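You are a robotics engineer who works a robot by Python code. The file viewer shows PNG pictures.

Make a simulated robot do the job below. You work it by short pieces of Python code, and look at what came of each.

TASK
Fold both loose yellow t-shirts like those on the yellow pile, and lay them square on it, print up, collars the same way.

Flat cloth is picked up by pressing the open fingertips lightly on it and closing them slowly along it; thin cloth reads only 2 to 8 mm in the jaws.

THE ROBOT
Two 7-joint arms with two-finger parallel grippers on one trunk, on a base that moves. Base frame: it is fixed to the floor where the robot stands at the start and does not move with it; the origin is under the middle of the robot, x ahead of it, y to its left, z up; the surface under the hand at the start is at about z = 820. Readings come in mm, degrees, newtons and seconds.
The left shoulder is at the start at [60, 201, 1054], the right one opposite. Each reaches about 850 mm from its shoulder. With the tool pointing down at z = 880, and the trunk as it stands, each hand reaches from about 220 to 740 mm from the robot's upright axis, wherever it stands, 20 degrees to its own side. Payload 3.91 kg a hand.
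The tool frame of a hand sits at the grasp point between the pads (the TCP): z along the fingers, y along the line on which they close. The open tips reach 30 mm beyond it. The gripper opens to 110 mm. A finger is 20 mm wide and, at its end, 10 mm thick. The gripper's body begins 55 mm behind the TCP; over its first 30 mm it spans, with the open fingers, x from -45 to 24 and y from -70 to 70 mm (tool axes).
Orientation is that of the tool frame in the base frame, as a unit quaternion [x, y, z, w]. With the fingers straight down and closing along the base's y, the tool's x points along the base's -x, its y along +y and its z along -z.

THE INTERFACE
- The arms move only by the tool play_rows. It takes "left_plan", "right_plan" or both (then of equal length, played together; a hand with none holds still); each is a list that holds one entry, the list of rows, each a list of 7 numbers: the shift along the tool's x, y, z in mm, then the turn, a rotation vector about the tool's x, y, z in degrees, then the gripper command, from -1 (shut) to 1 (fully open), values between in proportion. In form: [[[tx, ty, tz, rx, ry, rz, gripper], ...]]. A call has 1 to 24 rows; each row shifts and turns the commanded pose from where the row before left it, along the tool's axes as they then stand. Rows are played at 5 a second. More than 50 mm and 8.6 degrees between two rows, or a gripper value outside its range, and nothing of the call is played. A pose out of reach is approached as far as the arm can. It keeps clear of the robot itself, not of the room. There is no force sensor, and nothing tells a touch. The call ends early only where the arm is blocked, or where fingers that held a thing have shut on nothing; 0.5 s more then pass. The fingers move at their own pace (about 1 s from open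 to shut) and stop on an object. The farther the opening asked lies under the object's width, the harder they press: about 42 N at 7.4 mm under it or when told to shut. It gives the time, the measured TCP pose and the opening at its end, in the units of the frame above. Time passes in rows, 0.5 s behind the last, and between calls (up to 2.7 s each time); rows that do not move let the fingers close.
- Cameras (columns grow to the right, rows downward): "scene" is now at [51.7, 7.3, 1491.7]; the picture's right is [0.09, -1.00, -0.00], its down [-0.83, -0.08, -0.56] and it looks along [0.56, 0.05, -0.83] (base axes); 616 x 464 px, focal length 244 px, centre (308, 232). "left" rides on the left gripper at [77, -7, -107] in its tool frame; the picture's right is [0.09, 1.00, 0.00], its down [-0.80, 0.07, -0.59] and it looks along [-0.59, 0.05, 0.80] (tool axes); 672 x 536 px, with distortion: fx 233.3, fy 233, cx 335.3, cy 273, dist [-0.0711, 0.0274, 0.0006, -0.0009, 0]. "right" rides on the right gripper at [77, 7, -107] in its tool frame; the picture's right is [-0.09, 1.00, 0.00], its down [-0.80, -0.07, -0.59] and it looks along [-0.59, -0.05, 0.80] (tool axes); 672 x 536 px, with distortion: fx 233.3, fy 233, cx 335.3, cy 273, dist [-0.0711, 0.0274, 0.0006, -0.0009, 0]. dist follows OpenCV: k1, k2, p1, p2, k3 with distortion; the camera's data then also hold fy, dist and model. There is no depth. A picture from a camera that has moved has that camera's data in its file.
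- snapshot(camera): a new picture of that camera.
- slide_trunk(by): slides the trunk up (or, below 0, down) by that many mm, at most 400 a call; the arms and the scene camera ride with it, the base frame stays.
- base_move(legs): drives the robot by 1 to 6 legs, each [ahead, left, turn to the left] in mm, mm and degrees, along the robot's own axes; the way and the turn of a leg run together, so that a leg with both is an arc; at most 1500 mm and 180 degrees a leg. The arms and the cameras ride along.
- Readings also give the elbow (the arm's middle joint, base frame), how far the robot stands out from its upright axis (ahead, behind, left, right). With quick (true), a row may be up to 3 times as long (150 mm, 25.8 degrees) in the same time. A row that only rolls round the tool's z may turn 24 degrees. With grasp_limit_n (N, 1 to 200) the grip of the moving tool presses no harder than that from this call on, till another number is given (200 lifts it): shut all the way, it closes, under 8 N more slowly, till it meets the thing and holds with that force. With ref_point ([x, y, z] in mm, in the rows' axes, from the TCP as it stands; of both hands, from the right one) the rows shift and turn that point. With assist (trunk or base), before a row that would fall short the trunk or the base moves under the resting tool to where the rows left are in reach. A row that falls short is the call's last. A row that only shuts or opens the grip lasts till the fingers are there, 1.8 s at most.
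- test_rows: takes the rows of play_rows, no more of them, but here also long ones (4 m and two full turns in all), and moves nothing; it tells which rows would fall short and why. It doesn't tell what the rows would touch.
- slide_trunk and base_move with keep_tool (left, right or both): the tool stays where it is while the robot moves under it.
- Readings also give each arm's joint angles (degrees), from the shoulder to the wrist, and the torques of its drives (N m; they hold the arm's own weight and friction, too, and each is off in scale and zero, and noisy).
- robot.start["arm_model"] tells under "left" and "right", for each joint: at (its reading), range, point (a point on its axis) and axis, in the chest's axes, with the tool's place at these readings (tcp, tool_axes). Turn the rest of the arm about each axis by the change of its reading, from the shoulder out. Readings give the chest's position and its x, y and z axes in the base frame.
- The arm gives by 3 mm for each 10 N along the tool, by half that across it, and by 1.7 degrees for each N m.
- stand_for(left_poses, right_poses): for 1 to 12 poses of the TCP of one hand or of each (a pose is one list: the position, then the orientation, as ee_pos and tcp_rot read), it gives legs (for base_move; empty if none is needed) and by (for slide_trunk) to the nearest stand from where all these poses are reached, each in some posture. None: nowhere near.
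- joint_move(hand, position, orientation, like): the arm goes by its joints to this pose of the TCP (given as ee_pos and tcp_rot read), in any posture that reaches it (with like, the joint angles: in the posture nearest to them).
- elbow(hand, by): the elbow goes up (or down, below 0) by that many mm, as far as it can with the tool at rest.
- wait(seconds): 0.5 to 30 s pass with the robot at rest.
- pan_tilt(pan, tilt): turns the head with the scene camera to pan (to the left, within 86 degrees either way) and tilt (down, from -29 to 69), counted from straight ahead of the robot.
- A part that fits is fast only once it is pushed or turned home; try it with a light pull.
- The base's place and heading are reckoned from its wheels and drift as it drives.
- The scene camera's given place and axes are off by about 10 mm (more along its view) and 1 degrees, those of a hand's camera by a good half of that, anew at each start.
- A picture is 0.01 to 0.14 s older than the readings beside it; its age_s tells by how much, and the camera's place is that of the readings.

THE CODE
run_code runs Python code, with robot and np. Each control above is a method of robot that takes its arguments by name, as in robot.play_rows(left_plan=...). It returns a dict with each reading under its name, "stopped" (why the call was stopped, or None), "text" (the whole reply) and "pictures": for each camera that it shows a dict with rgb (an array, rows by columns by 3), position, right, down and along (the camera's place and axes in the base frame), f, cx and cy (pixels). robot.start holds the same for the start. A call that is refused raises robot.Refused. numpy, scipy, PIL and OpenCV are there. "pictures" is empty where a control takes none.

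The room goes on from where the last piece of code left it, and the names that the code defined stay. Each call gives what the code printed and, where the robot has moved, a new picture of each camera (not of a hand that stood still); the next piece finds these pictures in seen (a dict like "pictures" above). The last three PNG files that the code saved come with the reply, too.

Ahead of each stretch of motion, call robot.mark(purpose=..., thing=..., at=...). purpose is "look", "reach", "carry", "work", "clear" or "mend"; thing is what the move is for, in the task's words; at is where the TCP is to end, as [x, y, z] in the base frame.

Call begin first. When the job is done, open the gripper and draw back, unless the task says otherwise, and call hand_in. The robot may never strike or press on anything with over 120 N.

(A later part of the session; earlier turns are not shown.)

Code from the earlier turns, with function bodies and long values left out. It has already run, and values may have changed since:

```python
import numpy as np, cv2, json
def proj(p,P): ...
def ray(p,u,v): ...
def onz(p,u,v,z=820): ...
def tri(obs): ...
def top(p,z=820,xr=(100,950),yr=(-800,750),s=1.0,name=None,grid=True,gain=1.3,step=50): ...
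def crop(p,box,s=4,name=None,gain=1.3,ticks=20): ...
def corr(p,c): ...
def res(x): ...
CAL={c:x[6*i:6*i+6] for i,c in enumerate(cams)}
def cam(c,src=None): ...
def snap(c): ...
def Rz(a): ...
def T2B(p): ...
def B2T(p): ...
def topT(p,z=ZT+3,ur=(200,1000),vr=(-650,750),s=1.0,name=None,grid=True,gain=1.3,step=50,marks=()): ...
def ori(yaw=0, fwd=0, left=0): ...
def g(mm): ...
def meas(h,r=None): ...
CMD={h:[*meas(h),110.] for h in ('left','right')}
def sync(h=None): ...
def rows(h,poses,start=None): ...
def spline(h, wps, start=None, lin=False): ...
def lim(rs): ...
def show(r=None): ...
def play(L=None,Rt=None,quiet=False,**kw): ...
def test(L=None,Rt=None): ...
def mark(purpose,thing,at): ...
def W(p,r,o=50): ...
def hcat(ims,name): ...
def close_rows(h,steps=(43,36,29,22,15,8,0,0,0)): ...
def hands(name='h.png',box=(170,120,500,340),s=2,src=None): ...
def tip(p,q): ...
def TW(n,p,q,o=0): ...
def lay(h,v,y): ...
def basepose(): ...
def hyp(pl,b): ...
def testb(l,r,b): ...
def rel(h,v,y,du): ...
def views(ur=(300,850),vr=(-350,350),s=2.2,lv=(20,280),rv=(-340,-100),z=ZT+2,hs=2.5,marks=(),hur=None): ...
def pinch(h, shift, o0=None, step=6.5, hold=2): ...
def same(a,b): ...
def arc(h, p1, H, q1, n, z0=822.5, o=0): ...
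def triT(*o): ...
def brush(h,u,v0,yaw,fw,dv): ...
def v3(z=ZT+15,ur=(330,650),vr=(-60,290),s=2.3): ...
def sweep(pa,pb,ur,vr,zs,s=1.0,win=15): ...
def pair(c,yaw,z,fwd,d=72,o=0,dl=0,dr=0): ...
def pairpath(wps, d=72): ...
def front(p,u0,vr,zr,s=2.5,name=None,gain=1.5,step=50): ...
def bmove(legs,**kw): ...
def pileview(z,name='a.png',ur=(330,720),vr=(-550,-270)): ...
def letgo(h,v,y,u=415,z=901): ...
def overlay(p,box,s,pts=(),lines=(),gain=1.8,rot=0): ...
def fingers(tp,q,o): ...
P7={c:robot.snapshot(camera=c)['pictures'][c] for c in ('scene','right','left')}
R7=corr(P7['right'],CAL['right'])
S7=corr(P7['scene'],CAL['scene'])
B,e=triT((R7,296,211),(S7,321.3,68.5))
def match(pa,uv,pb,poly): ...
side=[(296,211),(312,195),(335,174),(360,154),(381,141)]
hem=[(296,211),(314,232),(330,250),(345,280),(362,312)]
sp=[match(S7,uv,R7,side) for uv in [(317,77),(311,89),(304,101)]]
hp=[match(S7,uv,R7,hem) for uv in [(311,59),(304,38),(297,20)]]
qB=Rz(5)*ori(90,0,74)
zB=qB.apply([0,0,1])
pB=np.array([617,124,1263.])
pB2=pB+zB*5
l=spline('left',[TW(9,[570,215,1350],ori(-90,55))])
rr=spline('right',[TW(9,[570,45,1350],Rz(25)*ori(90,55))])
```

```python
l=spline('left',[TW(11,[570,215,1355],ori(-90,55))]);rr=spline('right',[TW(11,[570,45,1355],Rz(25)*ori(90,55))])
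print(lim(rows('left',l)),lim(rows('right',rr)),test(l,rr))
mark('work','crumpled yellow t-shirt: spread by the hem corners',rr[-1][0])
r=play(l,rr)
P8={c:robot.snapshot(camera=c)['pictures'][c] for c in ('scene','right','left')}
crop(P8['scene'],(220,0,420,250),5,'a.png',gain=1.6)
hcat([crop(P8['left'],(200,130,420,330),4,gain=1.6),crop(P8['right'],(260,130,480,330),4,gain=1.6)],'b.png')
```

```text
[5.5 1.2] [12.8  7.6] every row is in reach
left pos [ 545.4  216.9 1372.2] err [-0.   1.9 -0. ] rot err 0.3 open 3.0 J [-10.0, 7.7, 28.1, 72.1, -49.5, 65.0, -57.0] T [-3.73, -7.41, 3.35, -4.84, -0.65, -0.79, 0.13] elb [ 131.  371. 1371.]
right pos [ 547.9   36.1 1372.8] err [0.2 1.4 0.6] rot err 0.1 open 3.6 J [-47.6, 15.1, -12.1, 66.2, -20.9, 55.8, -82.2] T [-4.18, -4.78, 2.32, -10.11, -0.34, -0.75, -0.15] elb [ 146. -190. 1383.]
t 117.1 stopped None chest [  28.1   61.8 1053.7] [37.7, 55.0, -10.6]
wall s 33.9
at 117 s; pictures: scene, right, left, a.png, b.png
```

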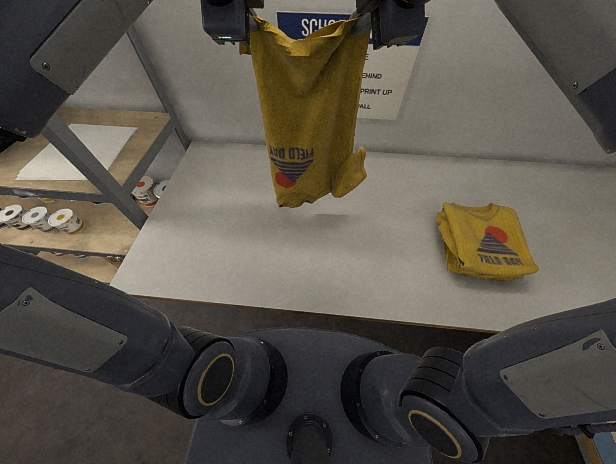

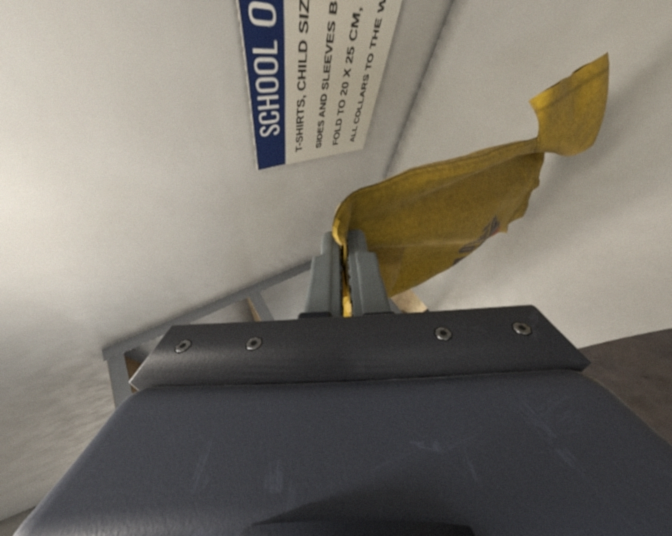

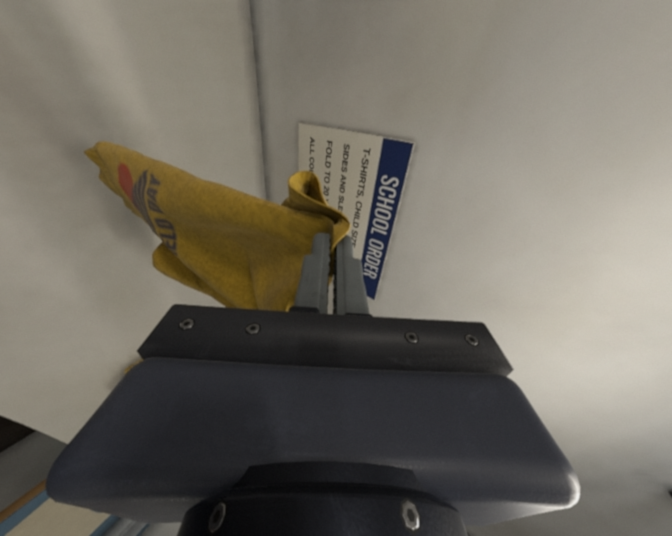

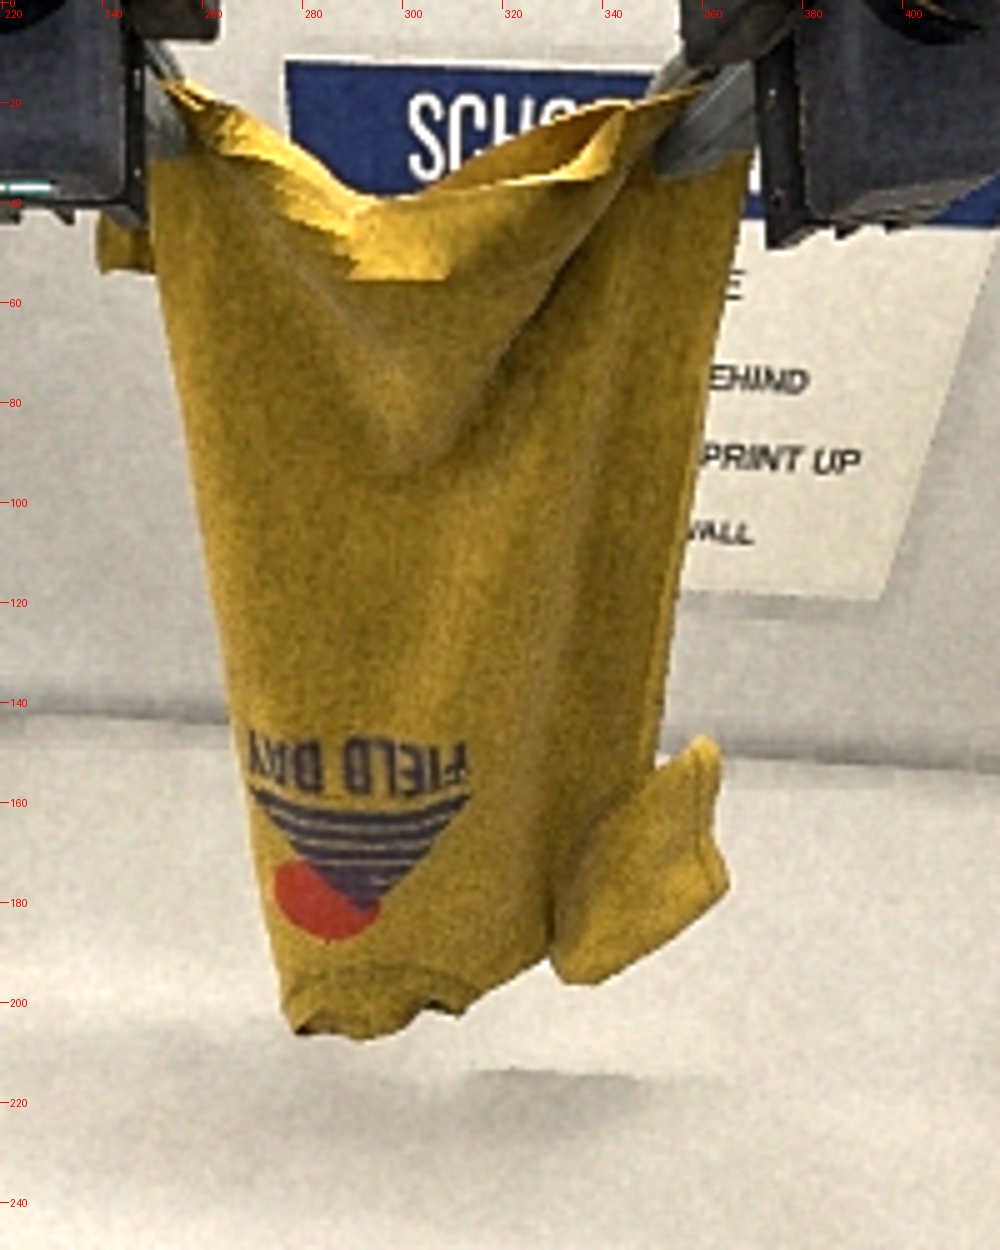

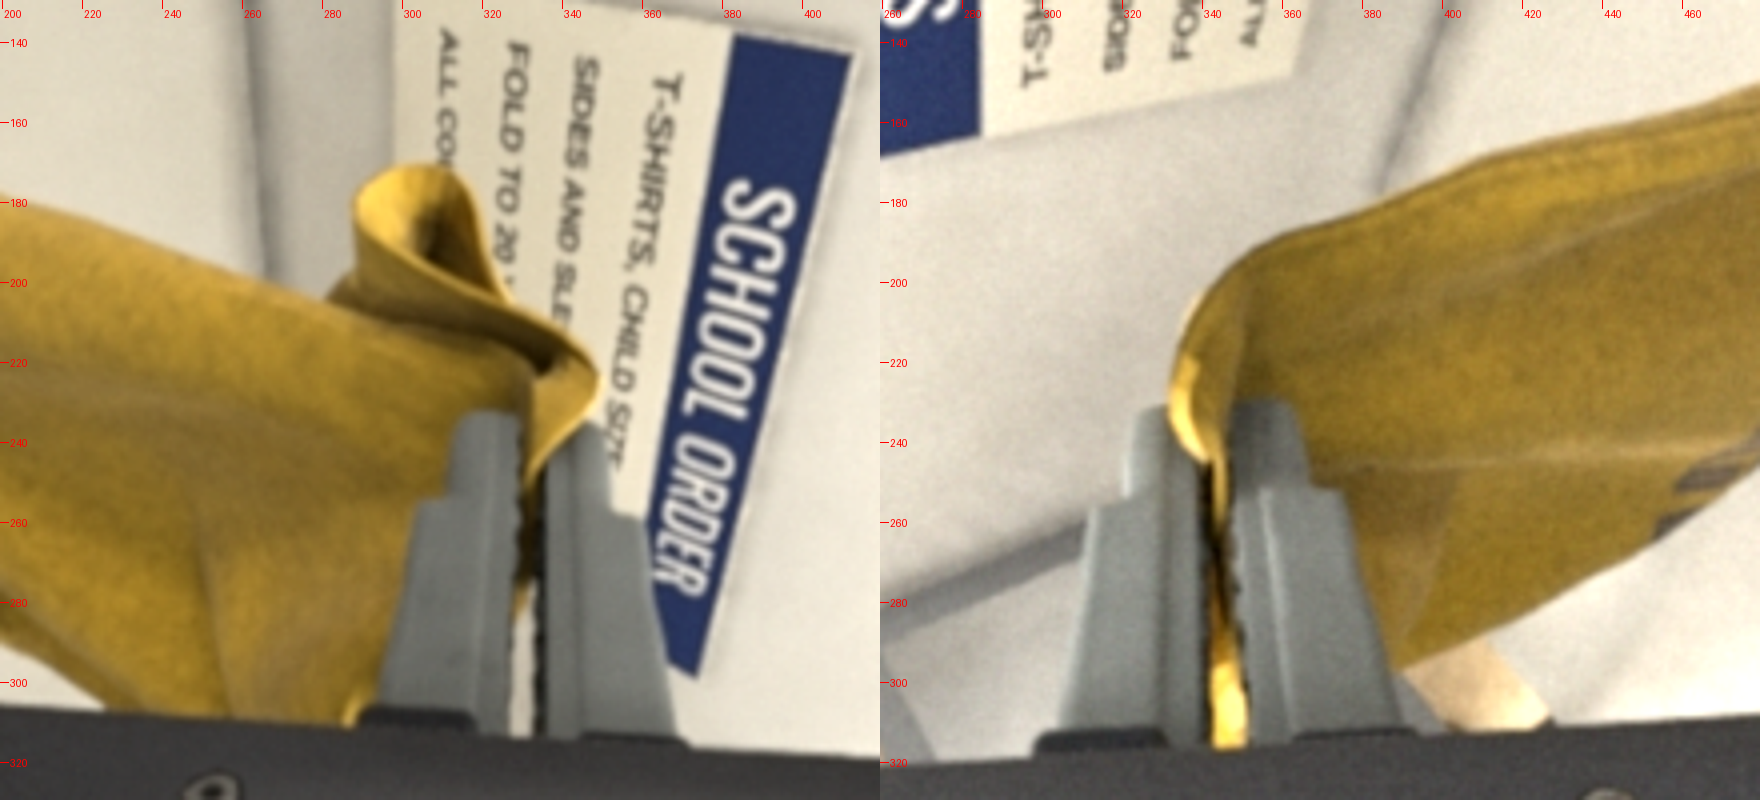

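```python
mark('mend','crumpled yellow t-shirt: draw the caught pleat out of the left grip',tip([570,-70,1355],Rz(12)*ori(90,55)))
r=play([tuple(CMD['left'])]*2,None,grasp_limit_n=3)
rr=spline('right',[TW(2,[570,5,1355],Rz(20)*ori(90,55)),TW(6,[570,-70,1355],Rz(12)*ori(90,55))],lin=True)
r=play(None,rr)
P8={c:robot.snapshot(camera=c)['pictures'][c] for c in ('scene','right','left')}
crop(P8['scene'],(200,0,460,250),5,'a.png',gain=1.6)
hcat([crop(P8['left'],(200,130,420,330),4,gain=1.6),crop(P8['right'],(260,130,480,330),4,gain=1.6)],'b.png')
```

```text
left pos [ 545.3  216.4 1372.4] err [-0.1  1.4  0.2] rot err 0.3 open 4.2 J [-10.1, 7.9, 28.2, 71.9, -49.5, 65.3, -57.1] T [-3.64, -7.64, 3.37, -5.35, -0.64, -0.98, 0.02] elb [ 133.  370. 1371.]
right pos [ 547.9   36.1 1372.8] err [0.2 1.4 0.6] rot err 0.1 open 3.6 J [-47.6, 15.1, -12.1, 66.2, -20.9, 55.8, -82.2] T [-4.22, -5.32, 1.96, -9.78, -0.37, -0.75, -0.14] elb [ 146. -190. 1383.]
t 118.2 stopped None chest [  28.1   61.8 1053.7] [37.7, 55.0, -10.6]
wall s 7.8
left pos [ 545.5  215.9 1372.4] err [0.1 0.9 0.2] rot err 0.4 open 0.0 J [-10.2, 8.0, 28.2, 71.7, -49.7, 65.6, -57.4] T [-2.96, -7.81, 2.81, -4.66, -0.58, -0.88, 0.01] elb [ 133.  370. 1371.]
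right pos [ 546.4  -73.7 1372.2] err [ 0.4  1.4 -0. ] rot err 0.2 open 3.6 J [-45.3, 6.8, -16.2, 71.6, -28.5, 57.2, -76.6] T [-4.15, -2.73, 2.81, -10.03, -0.46, -0.73, -0.1] elb [ 114. -229. 1379.]
t 120.7 stopped stopped in row 8 (left hand): the held thing left the tool; the commanded pose is now the measured one chest [  28.1   61.6 1053.7] [37.7, 55.0, -10.6]
wall s 25.1
time: 120.7
left_ee_pos: [576.1, 110.9, 1372.4]
left_tcp_rot: [0.685, 0.566, 0.294, 0.353]
left_opening: 0.0
left_joint angles: [-10.2, 8.0, 28.2, 71.7, -49.7, 65.6, -57.4]
left_joint torques: [-2.96, -7.81, 2.81, -4.66, -0.58, -0.88, 0.01]
left_elbow: [199.0, 339.0, 1371.0]
right_ee_pos: [523.2, -173.9, 1372.2]
right_tcp_rot: [0.636, -0.619, 0.322, -0.33]
right_opening: 3.6
right_joint angles: [-45.3, 6.8, -16.2, 71.6, -28.5, 57.2, -76.6]
right_joint torques: [-4.15, -2.73, 2.81, -10.03, -0.46, -0.73, -0.1]
right_elbow: [70.0, -246.0, 1379.0]
right joints allow a turn about the tool's z of: [250.0, -90.0]
trunk travel left (down, up): [-498.0, 92.0]
robot x, y, heading: [37.7, 55.0, -10.6]
stands out: [550.0, 290.0, 390.0, 370.0]
chest position: [39.0, 55.3, 1053.7]
chest axes: [[0.9826, -0.1855, -0.0014], [0.1855, 0.9826, 0.0], [0.0013, -0.0003, 1.0]]
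head pan, tilt: [5.3, 55.9]
stopped in row 8 (left hand): the held thing left the tool; the commanded pose is now the measured one
at 121 s; pictures: scene, right, left, a.png, b.png
```

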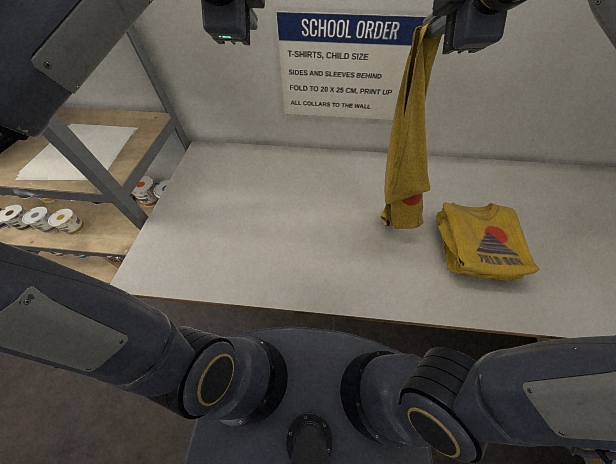

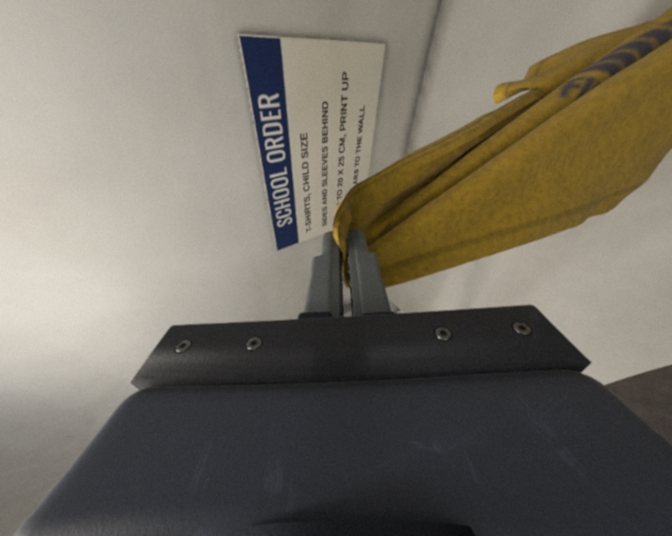

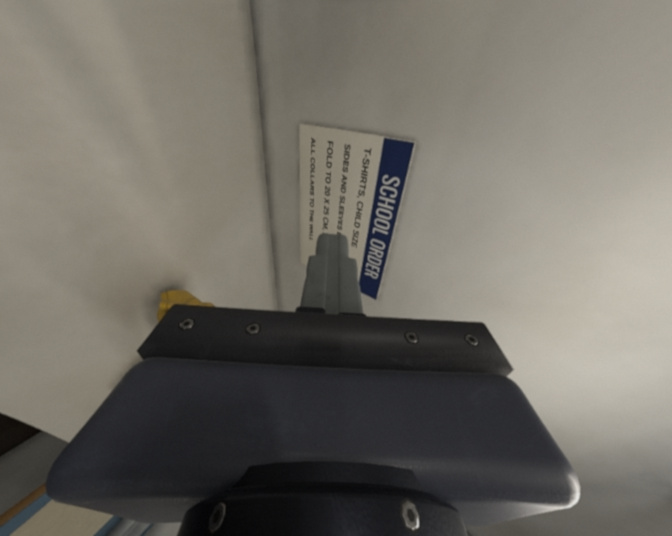

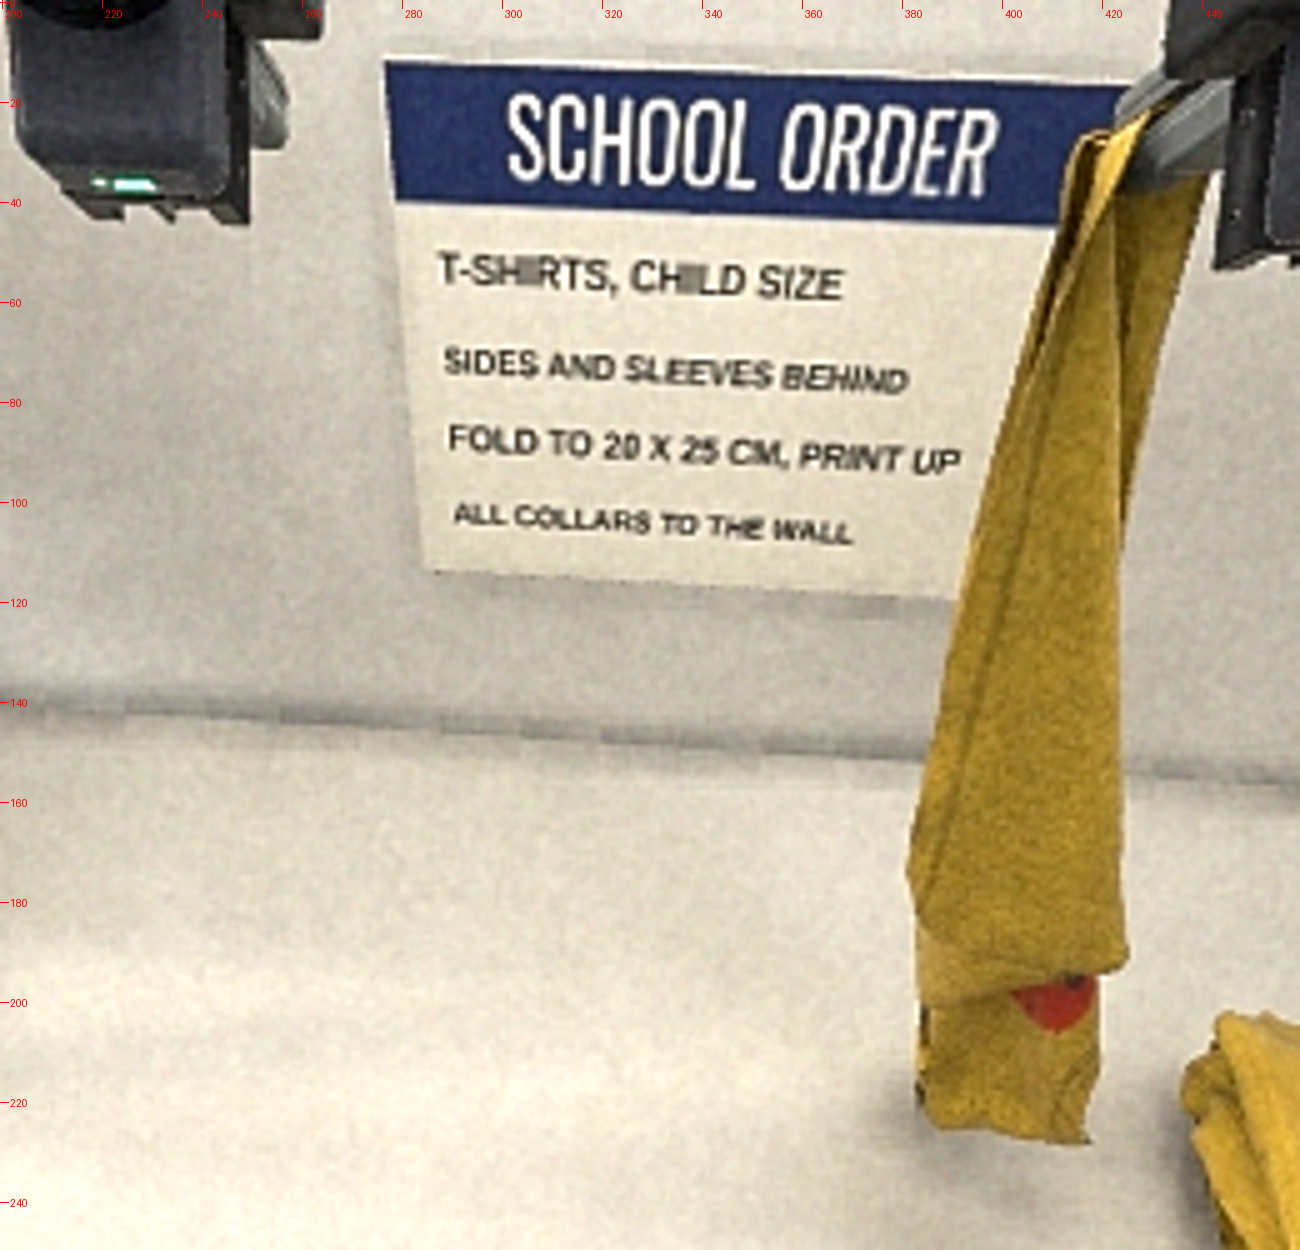

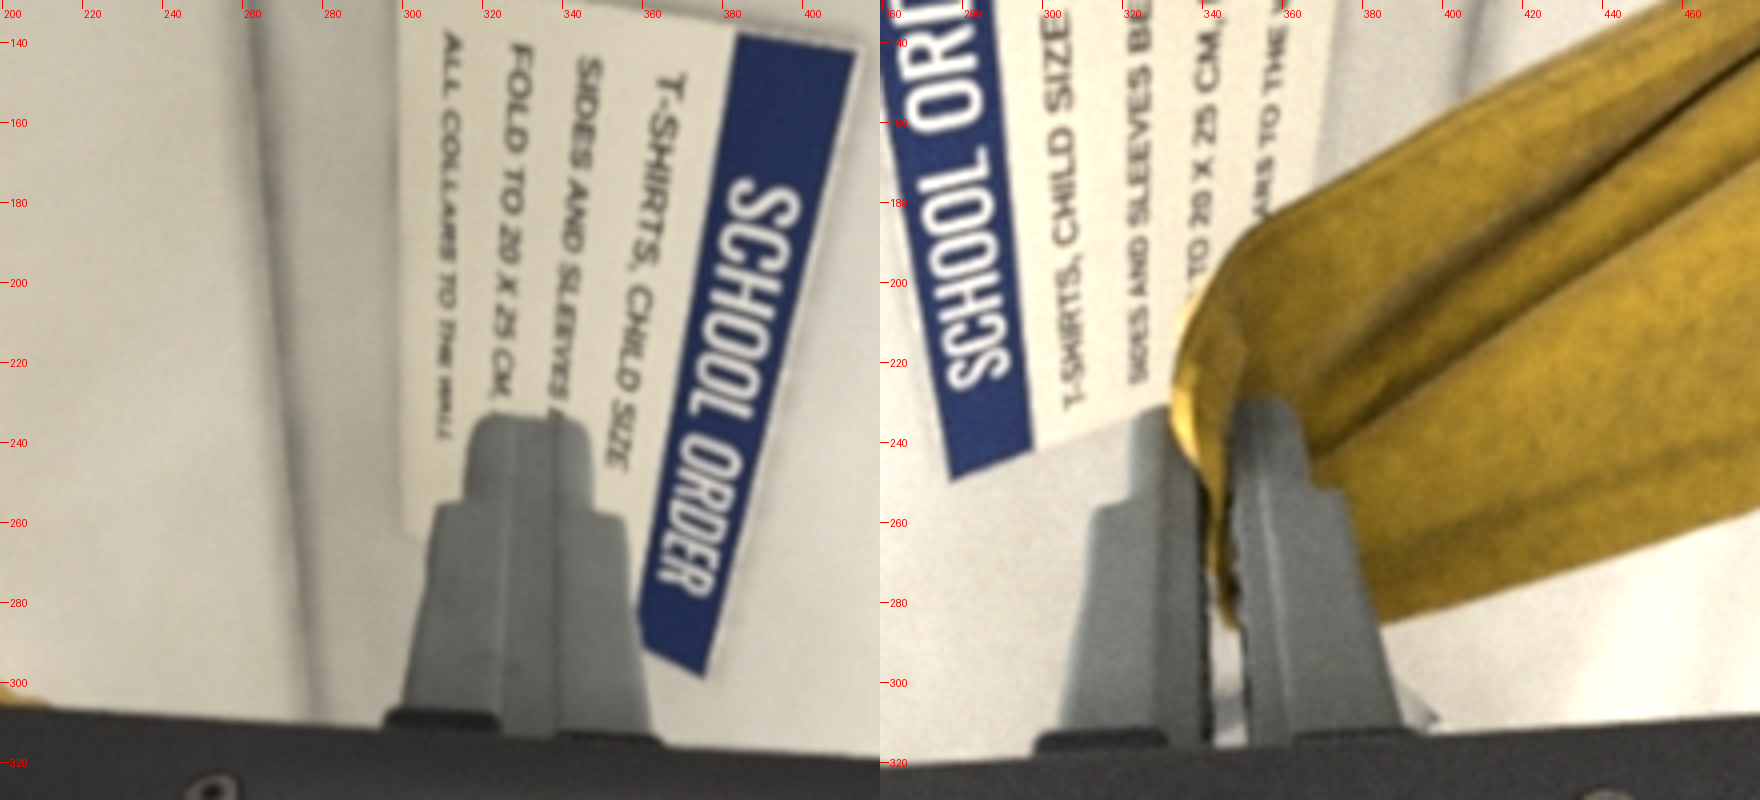

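```python
sync();CMD['left'][2]=0;CMD['right'][2]=0
qA=ori(-90,0,-72)
l=spline('left',[TW(6,[530,170,1180],ori(-90,28,-38),40),TW(6,[505,75,1030],qA,56)])
print(lim(rows('left',l)),test(l,None))
mark('mend','crumpled yellow t-shirt: take the hem corner again',[520,-40,1010])
r=play(l,None,grasp_limit_n=200)
P9={c:robot.snapshot(camera=c)['pictures'][c] for c in ('scene','right','left')}
crop(P9['left'],(200,60,480,330),4,gain=1.6).rotate(180).save('a.png')
hcat([crop(P9['scene'],(360,130,450,240),9,gain=1.6,ticks=10),crop(P9['right'],(520,60,672,260),5,gain=1.6)],'b.png')
```

```text
[31.9  7.6] every row is in reach
left pos [ 506.   103.8 1039.4] err [1.  0.2 0.1] rot err 0.2 open 56.1 J [22.3, 38.1, 27.7, 99.2, 44.7, 55.5, -119.3] T [-6.18, -15.2, 5.68, -2.63, 0.71, 0.81, 0.08] elb [ 279.  428. 1277.]
right pos [ 546.4  -73.2 1372.3] err [0.  0.5 0.1] rot err 0.0 open 3.6 J [-45.3, 6.7, -16.2, 71.6, -28.6, 57.2, -76.6] T [-3.92, -3.11, 2.6, -9.75, -0.51, -0.78, -0.09] elb [ 114. -229. 1379.]
t 127.2 stopped None chest [  28.4   61.8 1053.7] [37.7, 55.0, -10.6]
wall s 24.4
at 127 s; pictures: scene, left, a.png, b.png
```

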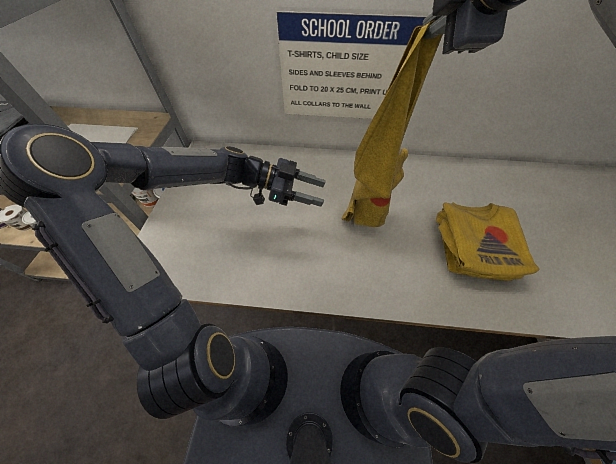

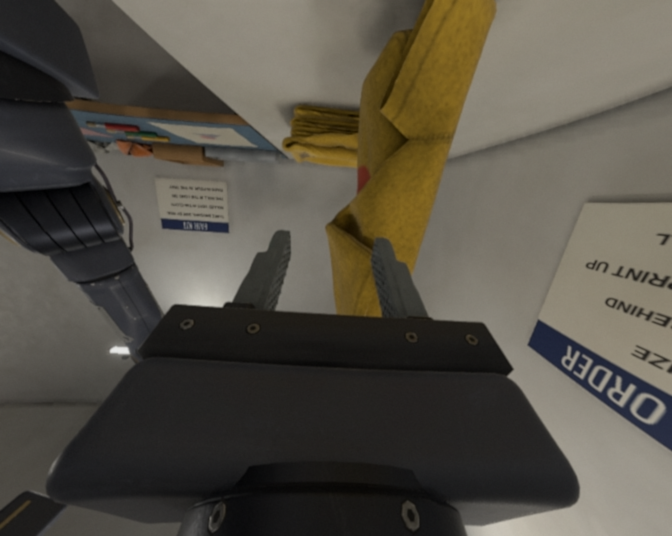

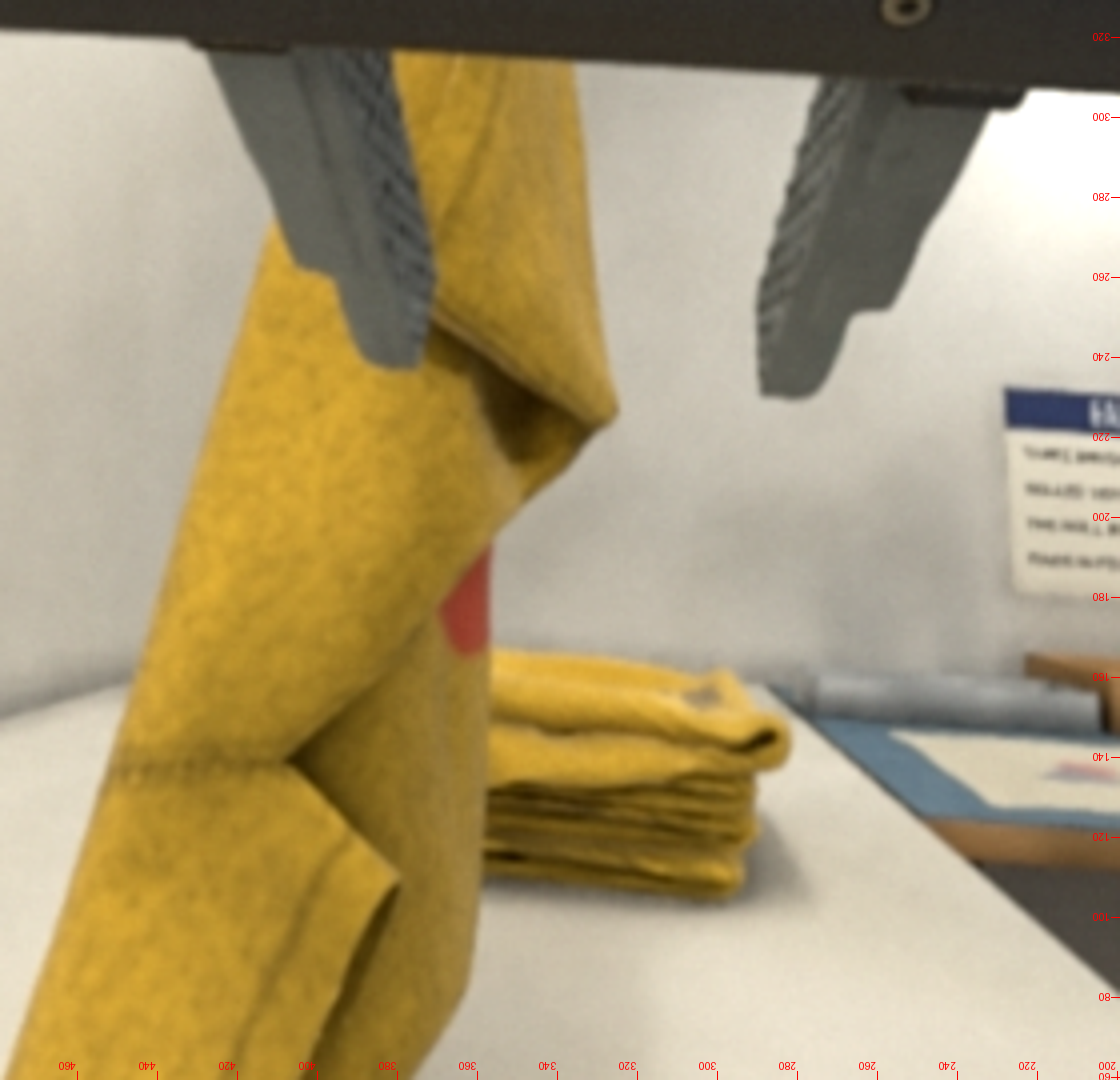

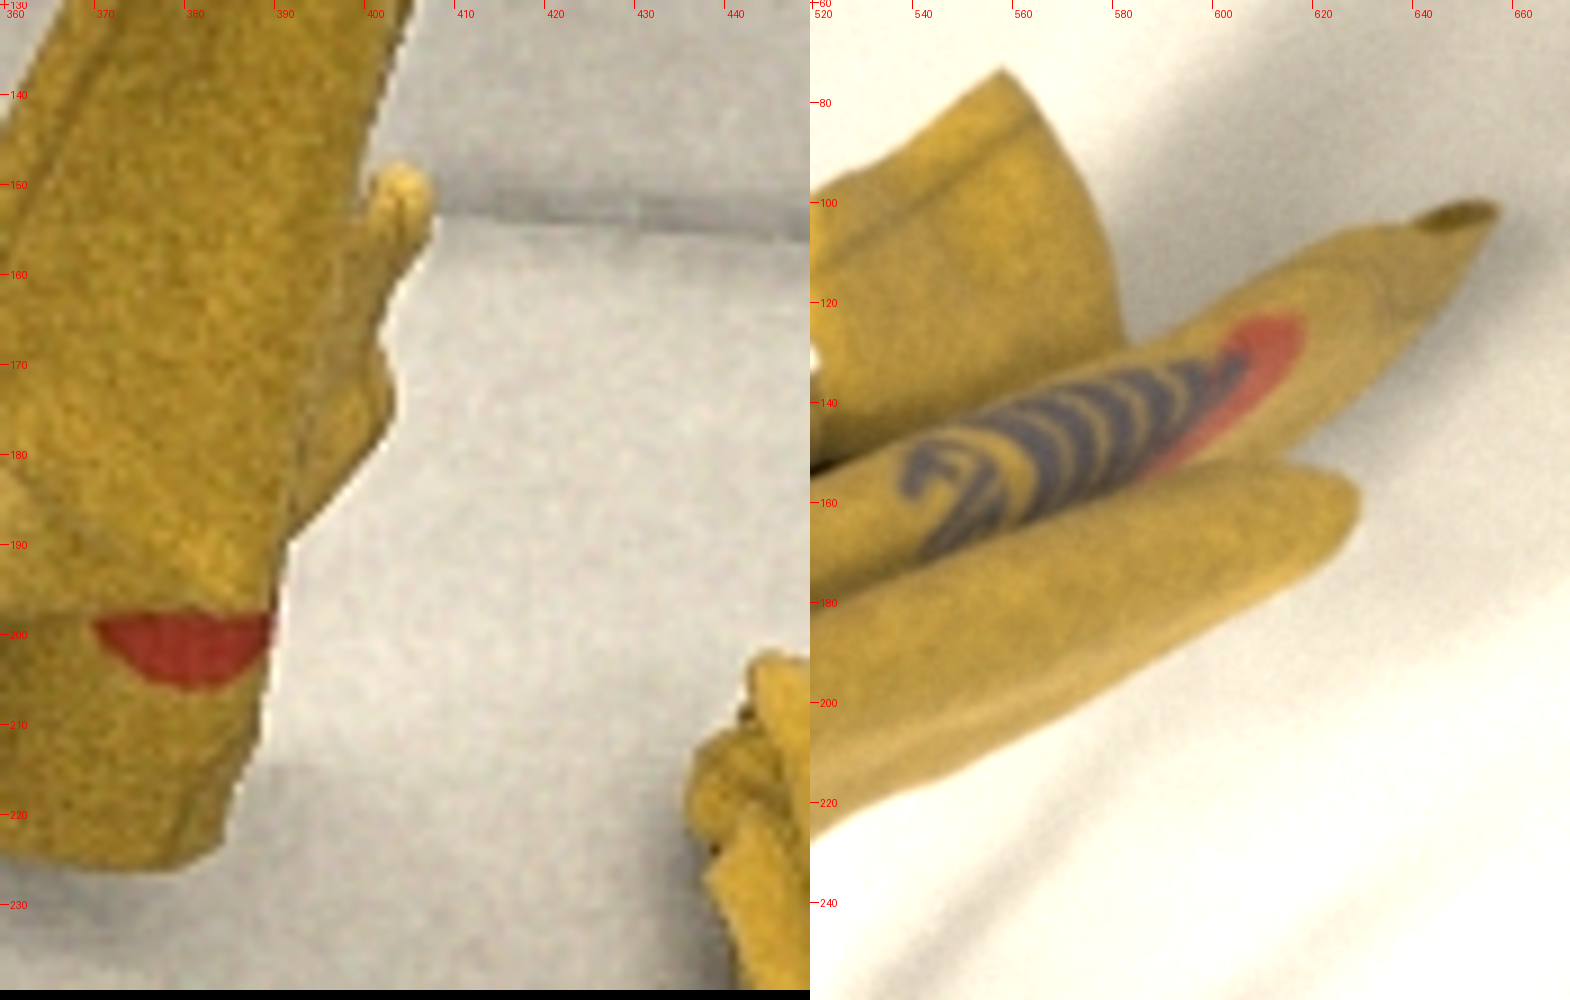

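```python
L9=corr(P9['left'],CAL['left']);S9=corr(P9['scene'],CAL['scene']);R9=corr(P9['right'],CAL['right'])
hcat([crop(P9['scene'],(335,120,415,235),9,gain=1.9,ticks=10),crop(P9['left'],(310,190,420,320),8,gain=1.7,ticks=10)],'a.png')
crop(P9['right'],(330,60,672,330),4,'b.png',gain=1.4)
print(triT((L9,325,226),(S9,388,197),(R9,629,160)))
```

```text
(array([ 500.3,  -86.4, 1041.2]), np.float64(2.1))
at 127 s; pictures: a.png, b.png
```

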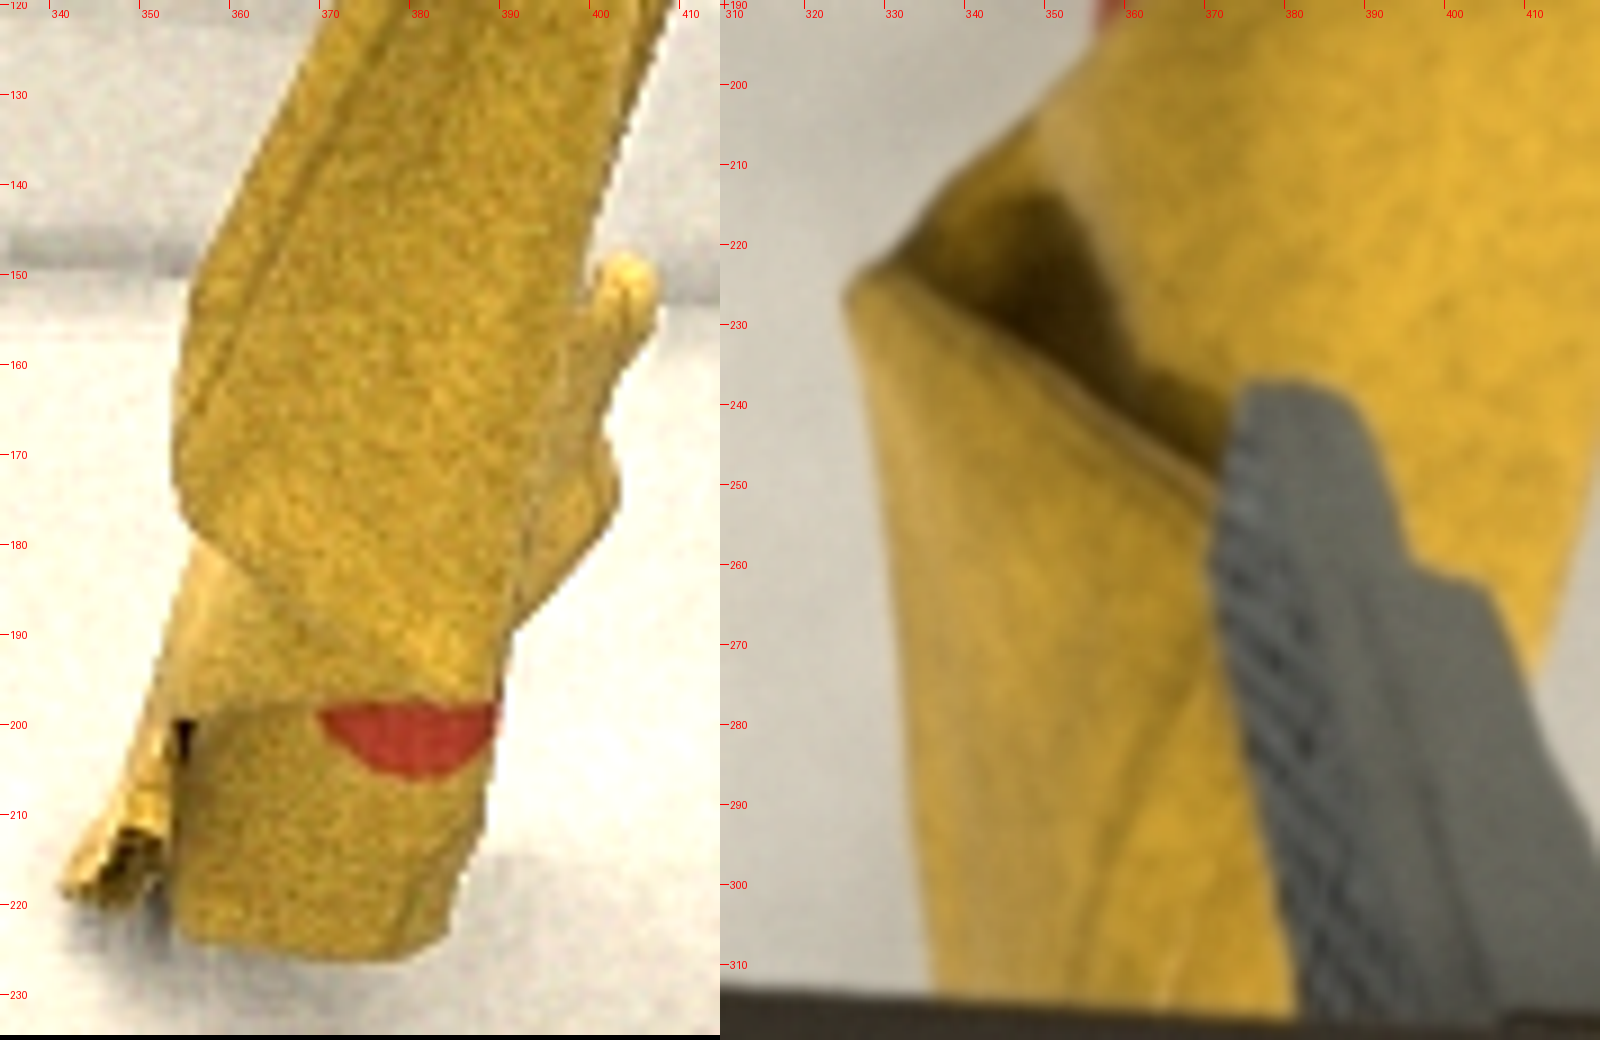

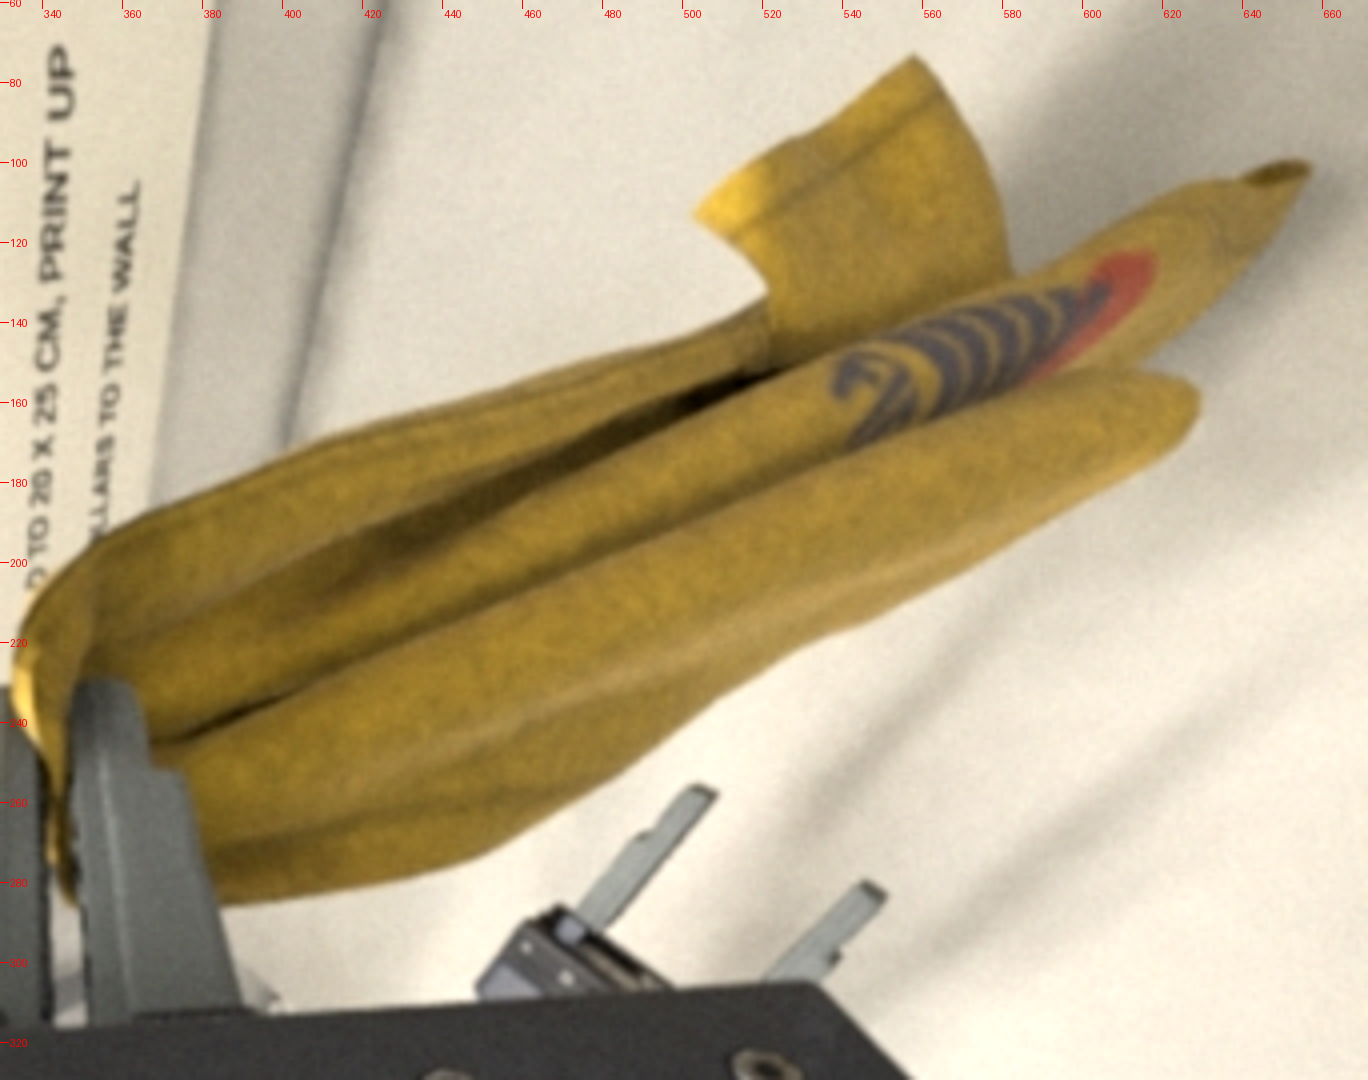

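```python
sp=[(388,197),(375,191),(365,185),(358,180),(355,176),(354,168)]
for uv in [(340,230),(355,240),(364,247),(371,253)]: print('side',uv,match(L9,uv,S9,sp))
hp=[(376,120),(370,133),(363,149),(358,161),(355,167),(354,172)]
for uv in [(353,312),(357,292),(363,280),(369,272)]: print('stitch',uv,match(L9,uv,S9,hp))
print(B2T(L9['position']))
```

```text
side (340, 230) (np.float64(0.0), array([ 518.4 ,  -56.59, 1040.52]), array([375.97, 191.45]))
side (355, 240) (np.float64(0.1), array([ 534.62,  -26.43, 1046.05]), array([364.12, 184.38]))
side (364, 247) (np.float64(0.0), array([ 543.35,  -11.3 , 1050.21]), array([358.35, 180.25]))
side (371, 253) (np.float64(0.0), array([ 550.26,   -3.9 , 1054.47]), array([355.68, 176.9 ]))
stitch (353, 312) (np.float64(0.0), array([ 538.15,   -0.66, 1123.3 ]), array([359.12, 158.3 ]))
stitch (357, 292) (np.float64(0.0), array([ 539.1 ,    4.47, 1096.3 ]), array([355., 167.]))
stitch (363, 280) (np.float64(0.0), array([ 544.05,    3.71, 1082.47]), array([354.4, 170. ]))
stitch (369, 272) (np.float64(0.0), array([ 549.38,    2.96, 1073.33]), array([354.12, 171.38]))
[502.92 233.52 998.9 ]
at 127 s; pictures: none, as the robot has not moved
```

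```python
print('armpit',triT((L9,406,138),(S9,354,199)))
qA=Rz(-33)*ori(-90,0,-84);zA=qA.apply([0,0,1]);print(zA,qA.apply([1,0,0]))
pA=np.array([543,-18,1066.])
l=spline('left',[TW(5,pA-zA*55,qA,42)])
print(lim(rows('left',l)),test(l+[W(tip(pA,qA),qA)],None))
r=play(l,None)
L10=snap('left');S10=snap('scene')
hcat([overlay(L10,(270,130,420,320),6,pts=[[565,3,1062]],lines=fingers(pA,qA,42),gain=1.6,rot=180),crop(S10,(325,130,415,235),8,gain=1.9,ticks=10)],'a.png')
```

```text
armpit (array([574.3, -17.2, 940.9]), np.float64(1.5))
[-0.54 -0.83 -0.1 ] [ 0.06  0.09 -0.99]
[20.9  7. ] every row is in reach
left pos [ 589.6   53.5 1074.7] err [ 0.6  0.6 -0.2] rot err 0.3 open 42.0 J [4.0, 71.6, 29.6, 37.8, 32.9, 103.6, -100.8] T [-8.04, -21.29, 4.97, -2.8, 1.3, 0.22, 0.01] elb [ 406.  321. 1147.]
right pos [ 545.8  -73.4 1372.6] err [-0.6  0.3  0.4] rot err 0.0 open 3.6 J [-45.4, 6.6, -16.2, 71.8, -28.7, 57.3, -76.4] T [-3.42, -2.74, 2.82, -10.08, -0.32, -0.82, -0.15] elb [ 113. -229. 1379.]
t 128.8 stopped None chest [  28.8   61.5 1053.7] [37.6, 55.0, -10.6]
wall s 25.4
at 129 s; pictures: scene, left, a.png
```

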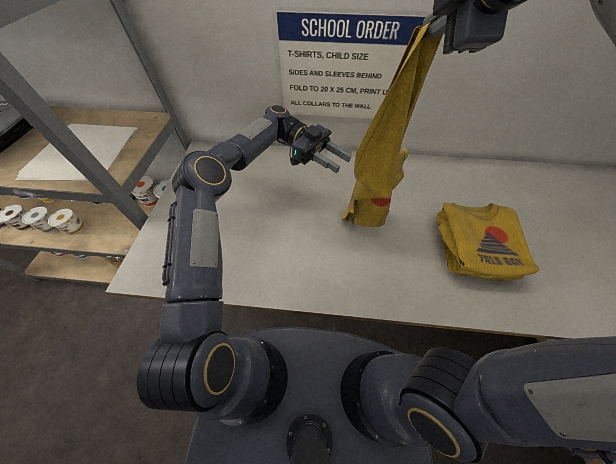

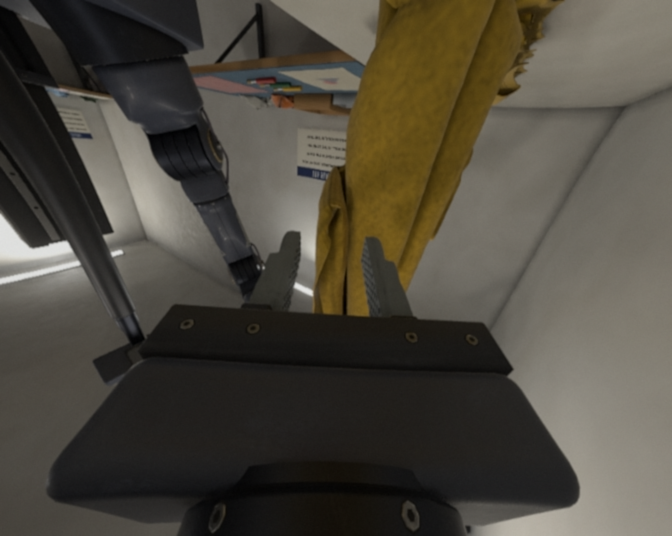

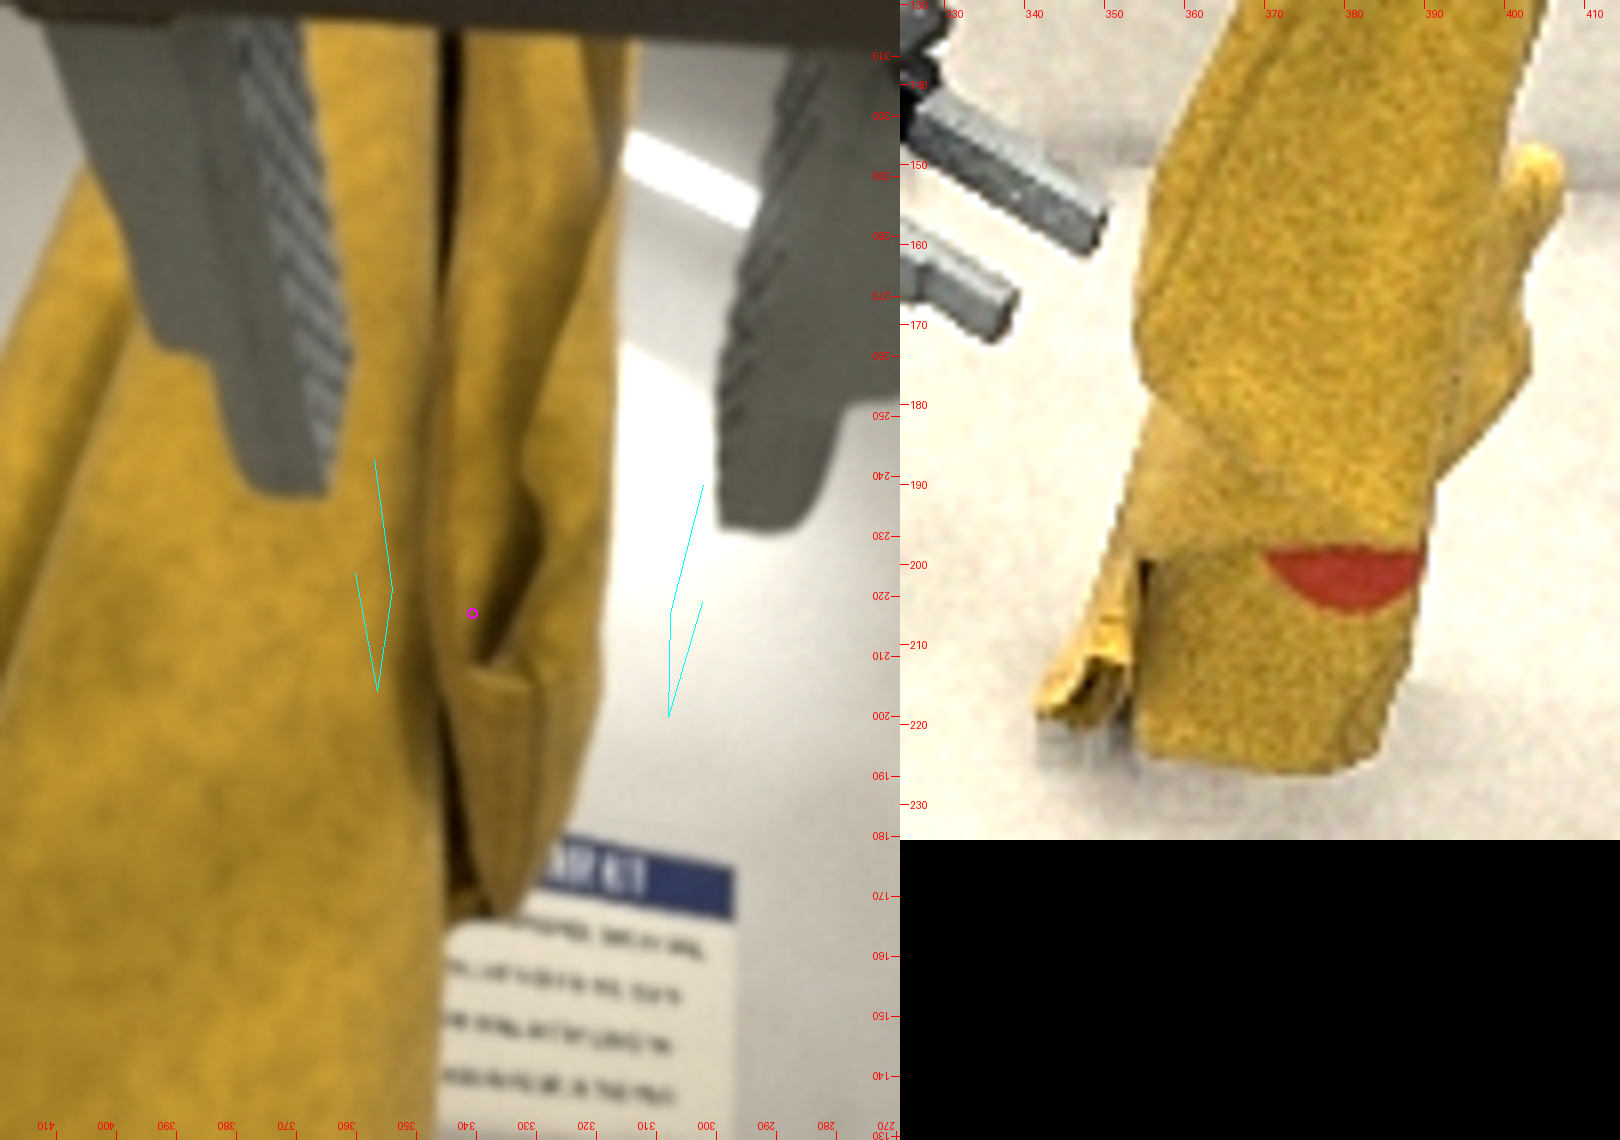

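```python
print(match(L10,(335,206),S10,[(365,185),(358,180),(355,176),(354,168)]))
print(match(L10,(335,206),L9,[(355,240),(371,253),(392,270)]))
for uv in [(329,228),(332,242),(325,270)]: print('near layer',match(L10,uv,S10,[(355,176),(354,168),(355,155),(359,146),(368,125)]))
for uv in [(395,190),(407,215)]: print('pleat',match(L10,uv,S10,[(356,180),(352,198),(349,208)]))
crop(L10,(300,150,380,300),9,gain=1.9,ticks=10).rotate(180).save('a.png')
```

```text
(np.float64(0.0), array([ 555.98,   -1.77, 1056.09]), array([354.85, 174.8 ]))
(np.float64(0.1), array([ 554.1 ,   -4.78, 1057.07]), array([374.15, 255.55]))
near layer (np.float64(0.0), array([ 554.76,    2.52, 1073.59]), array([354.23, 169.8 ]))
near layer (np.float64(0.1), array([ 559.83,    4.12, 1083.98]), array([354.23, 165.08]))
near layer (np.float64(0.1), array([ 556.75,    6.8 , 1110.44]), array([354.82, 157.28]))
pleat (np.float64(17.1), array([ 587.8 ,  -12.48, 1027.18]), array([356., 180.]))
pleat (np.float64(29.4), array([ 594.31,  -10.68, 1034.56]), array([356., 180.]))
at 129 s; pictures: a.png
```

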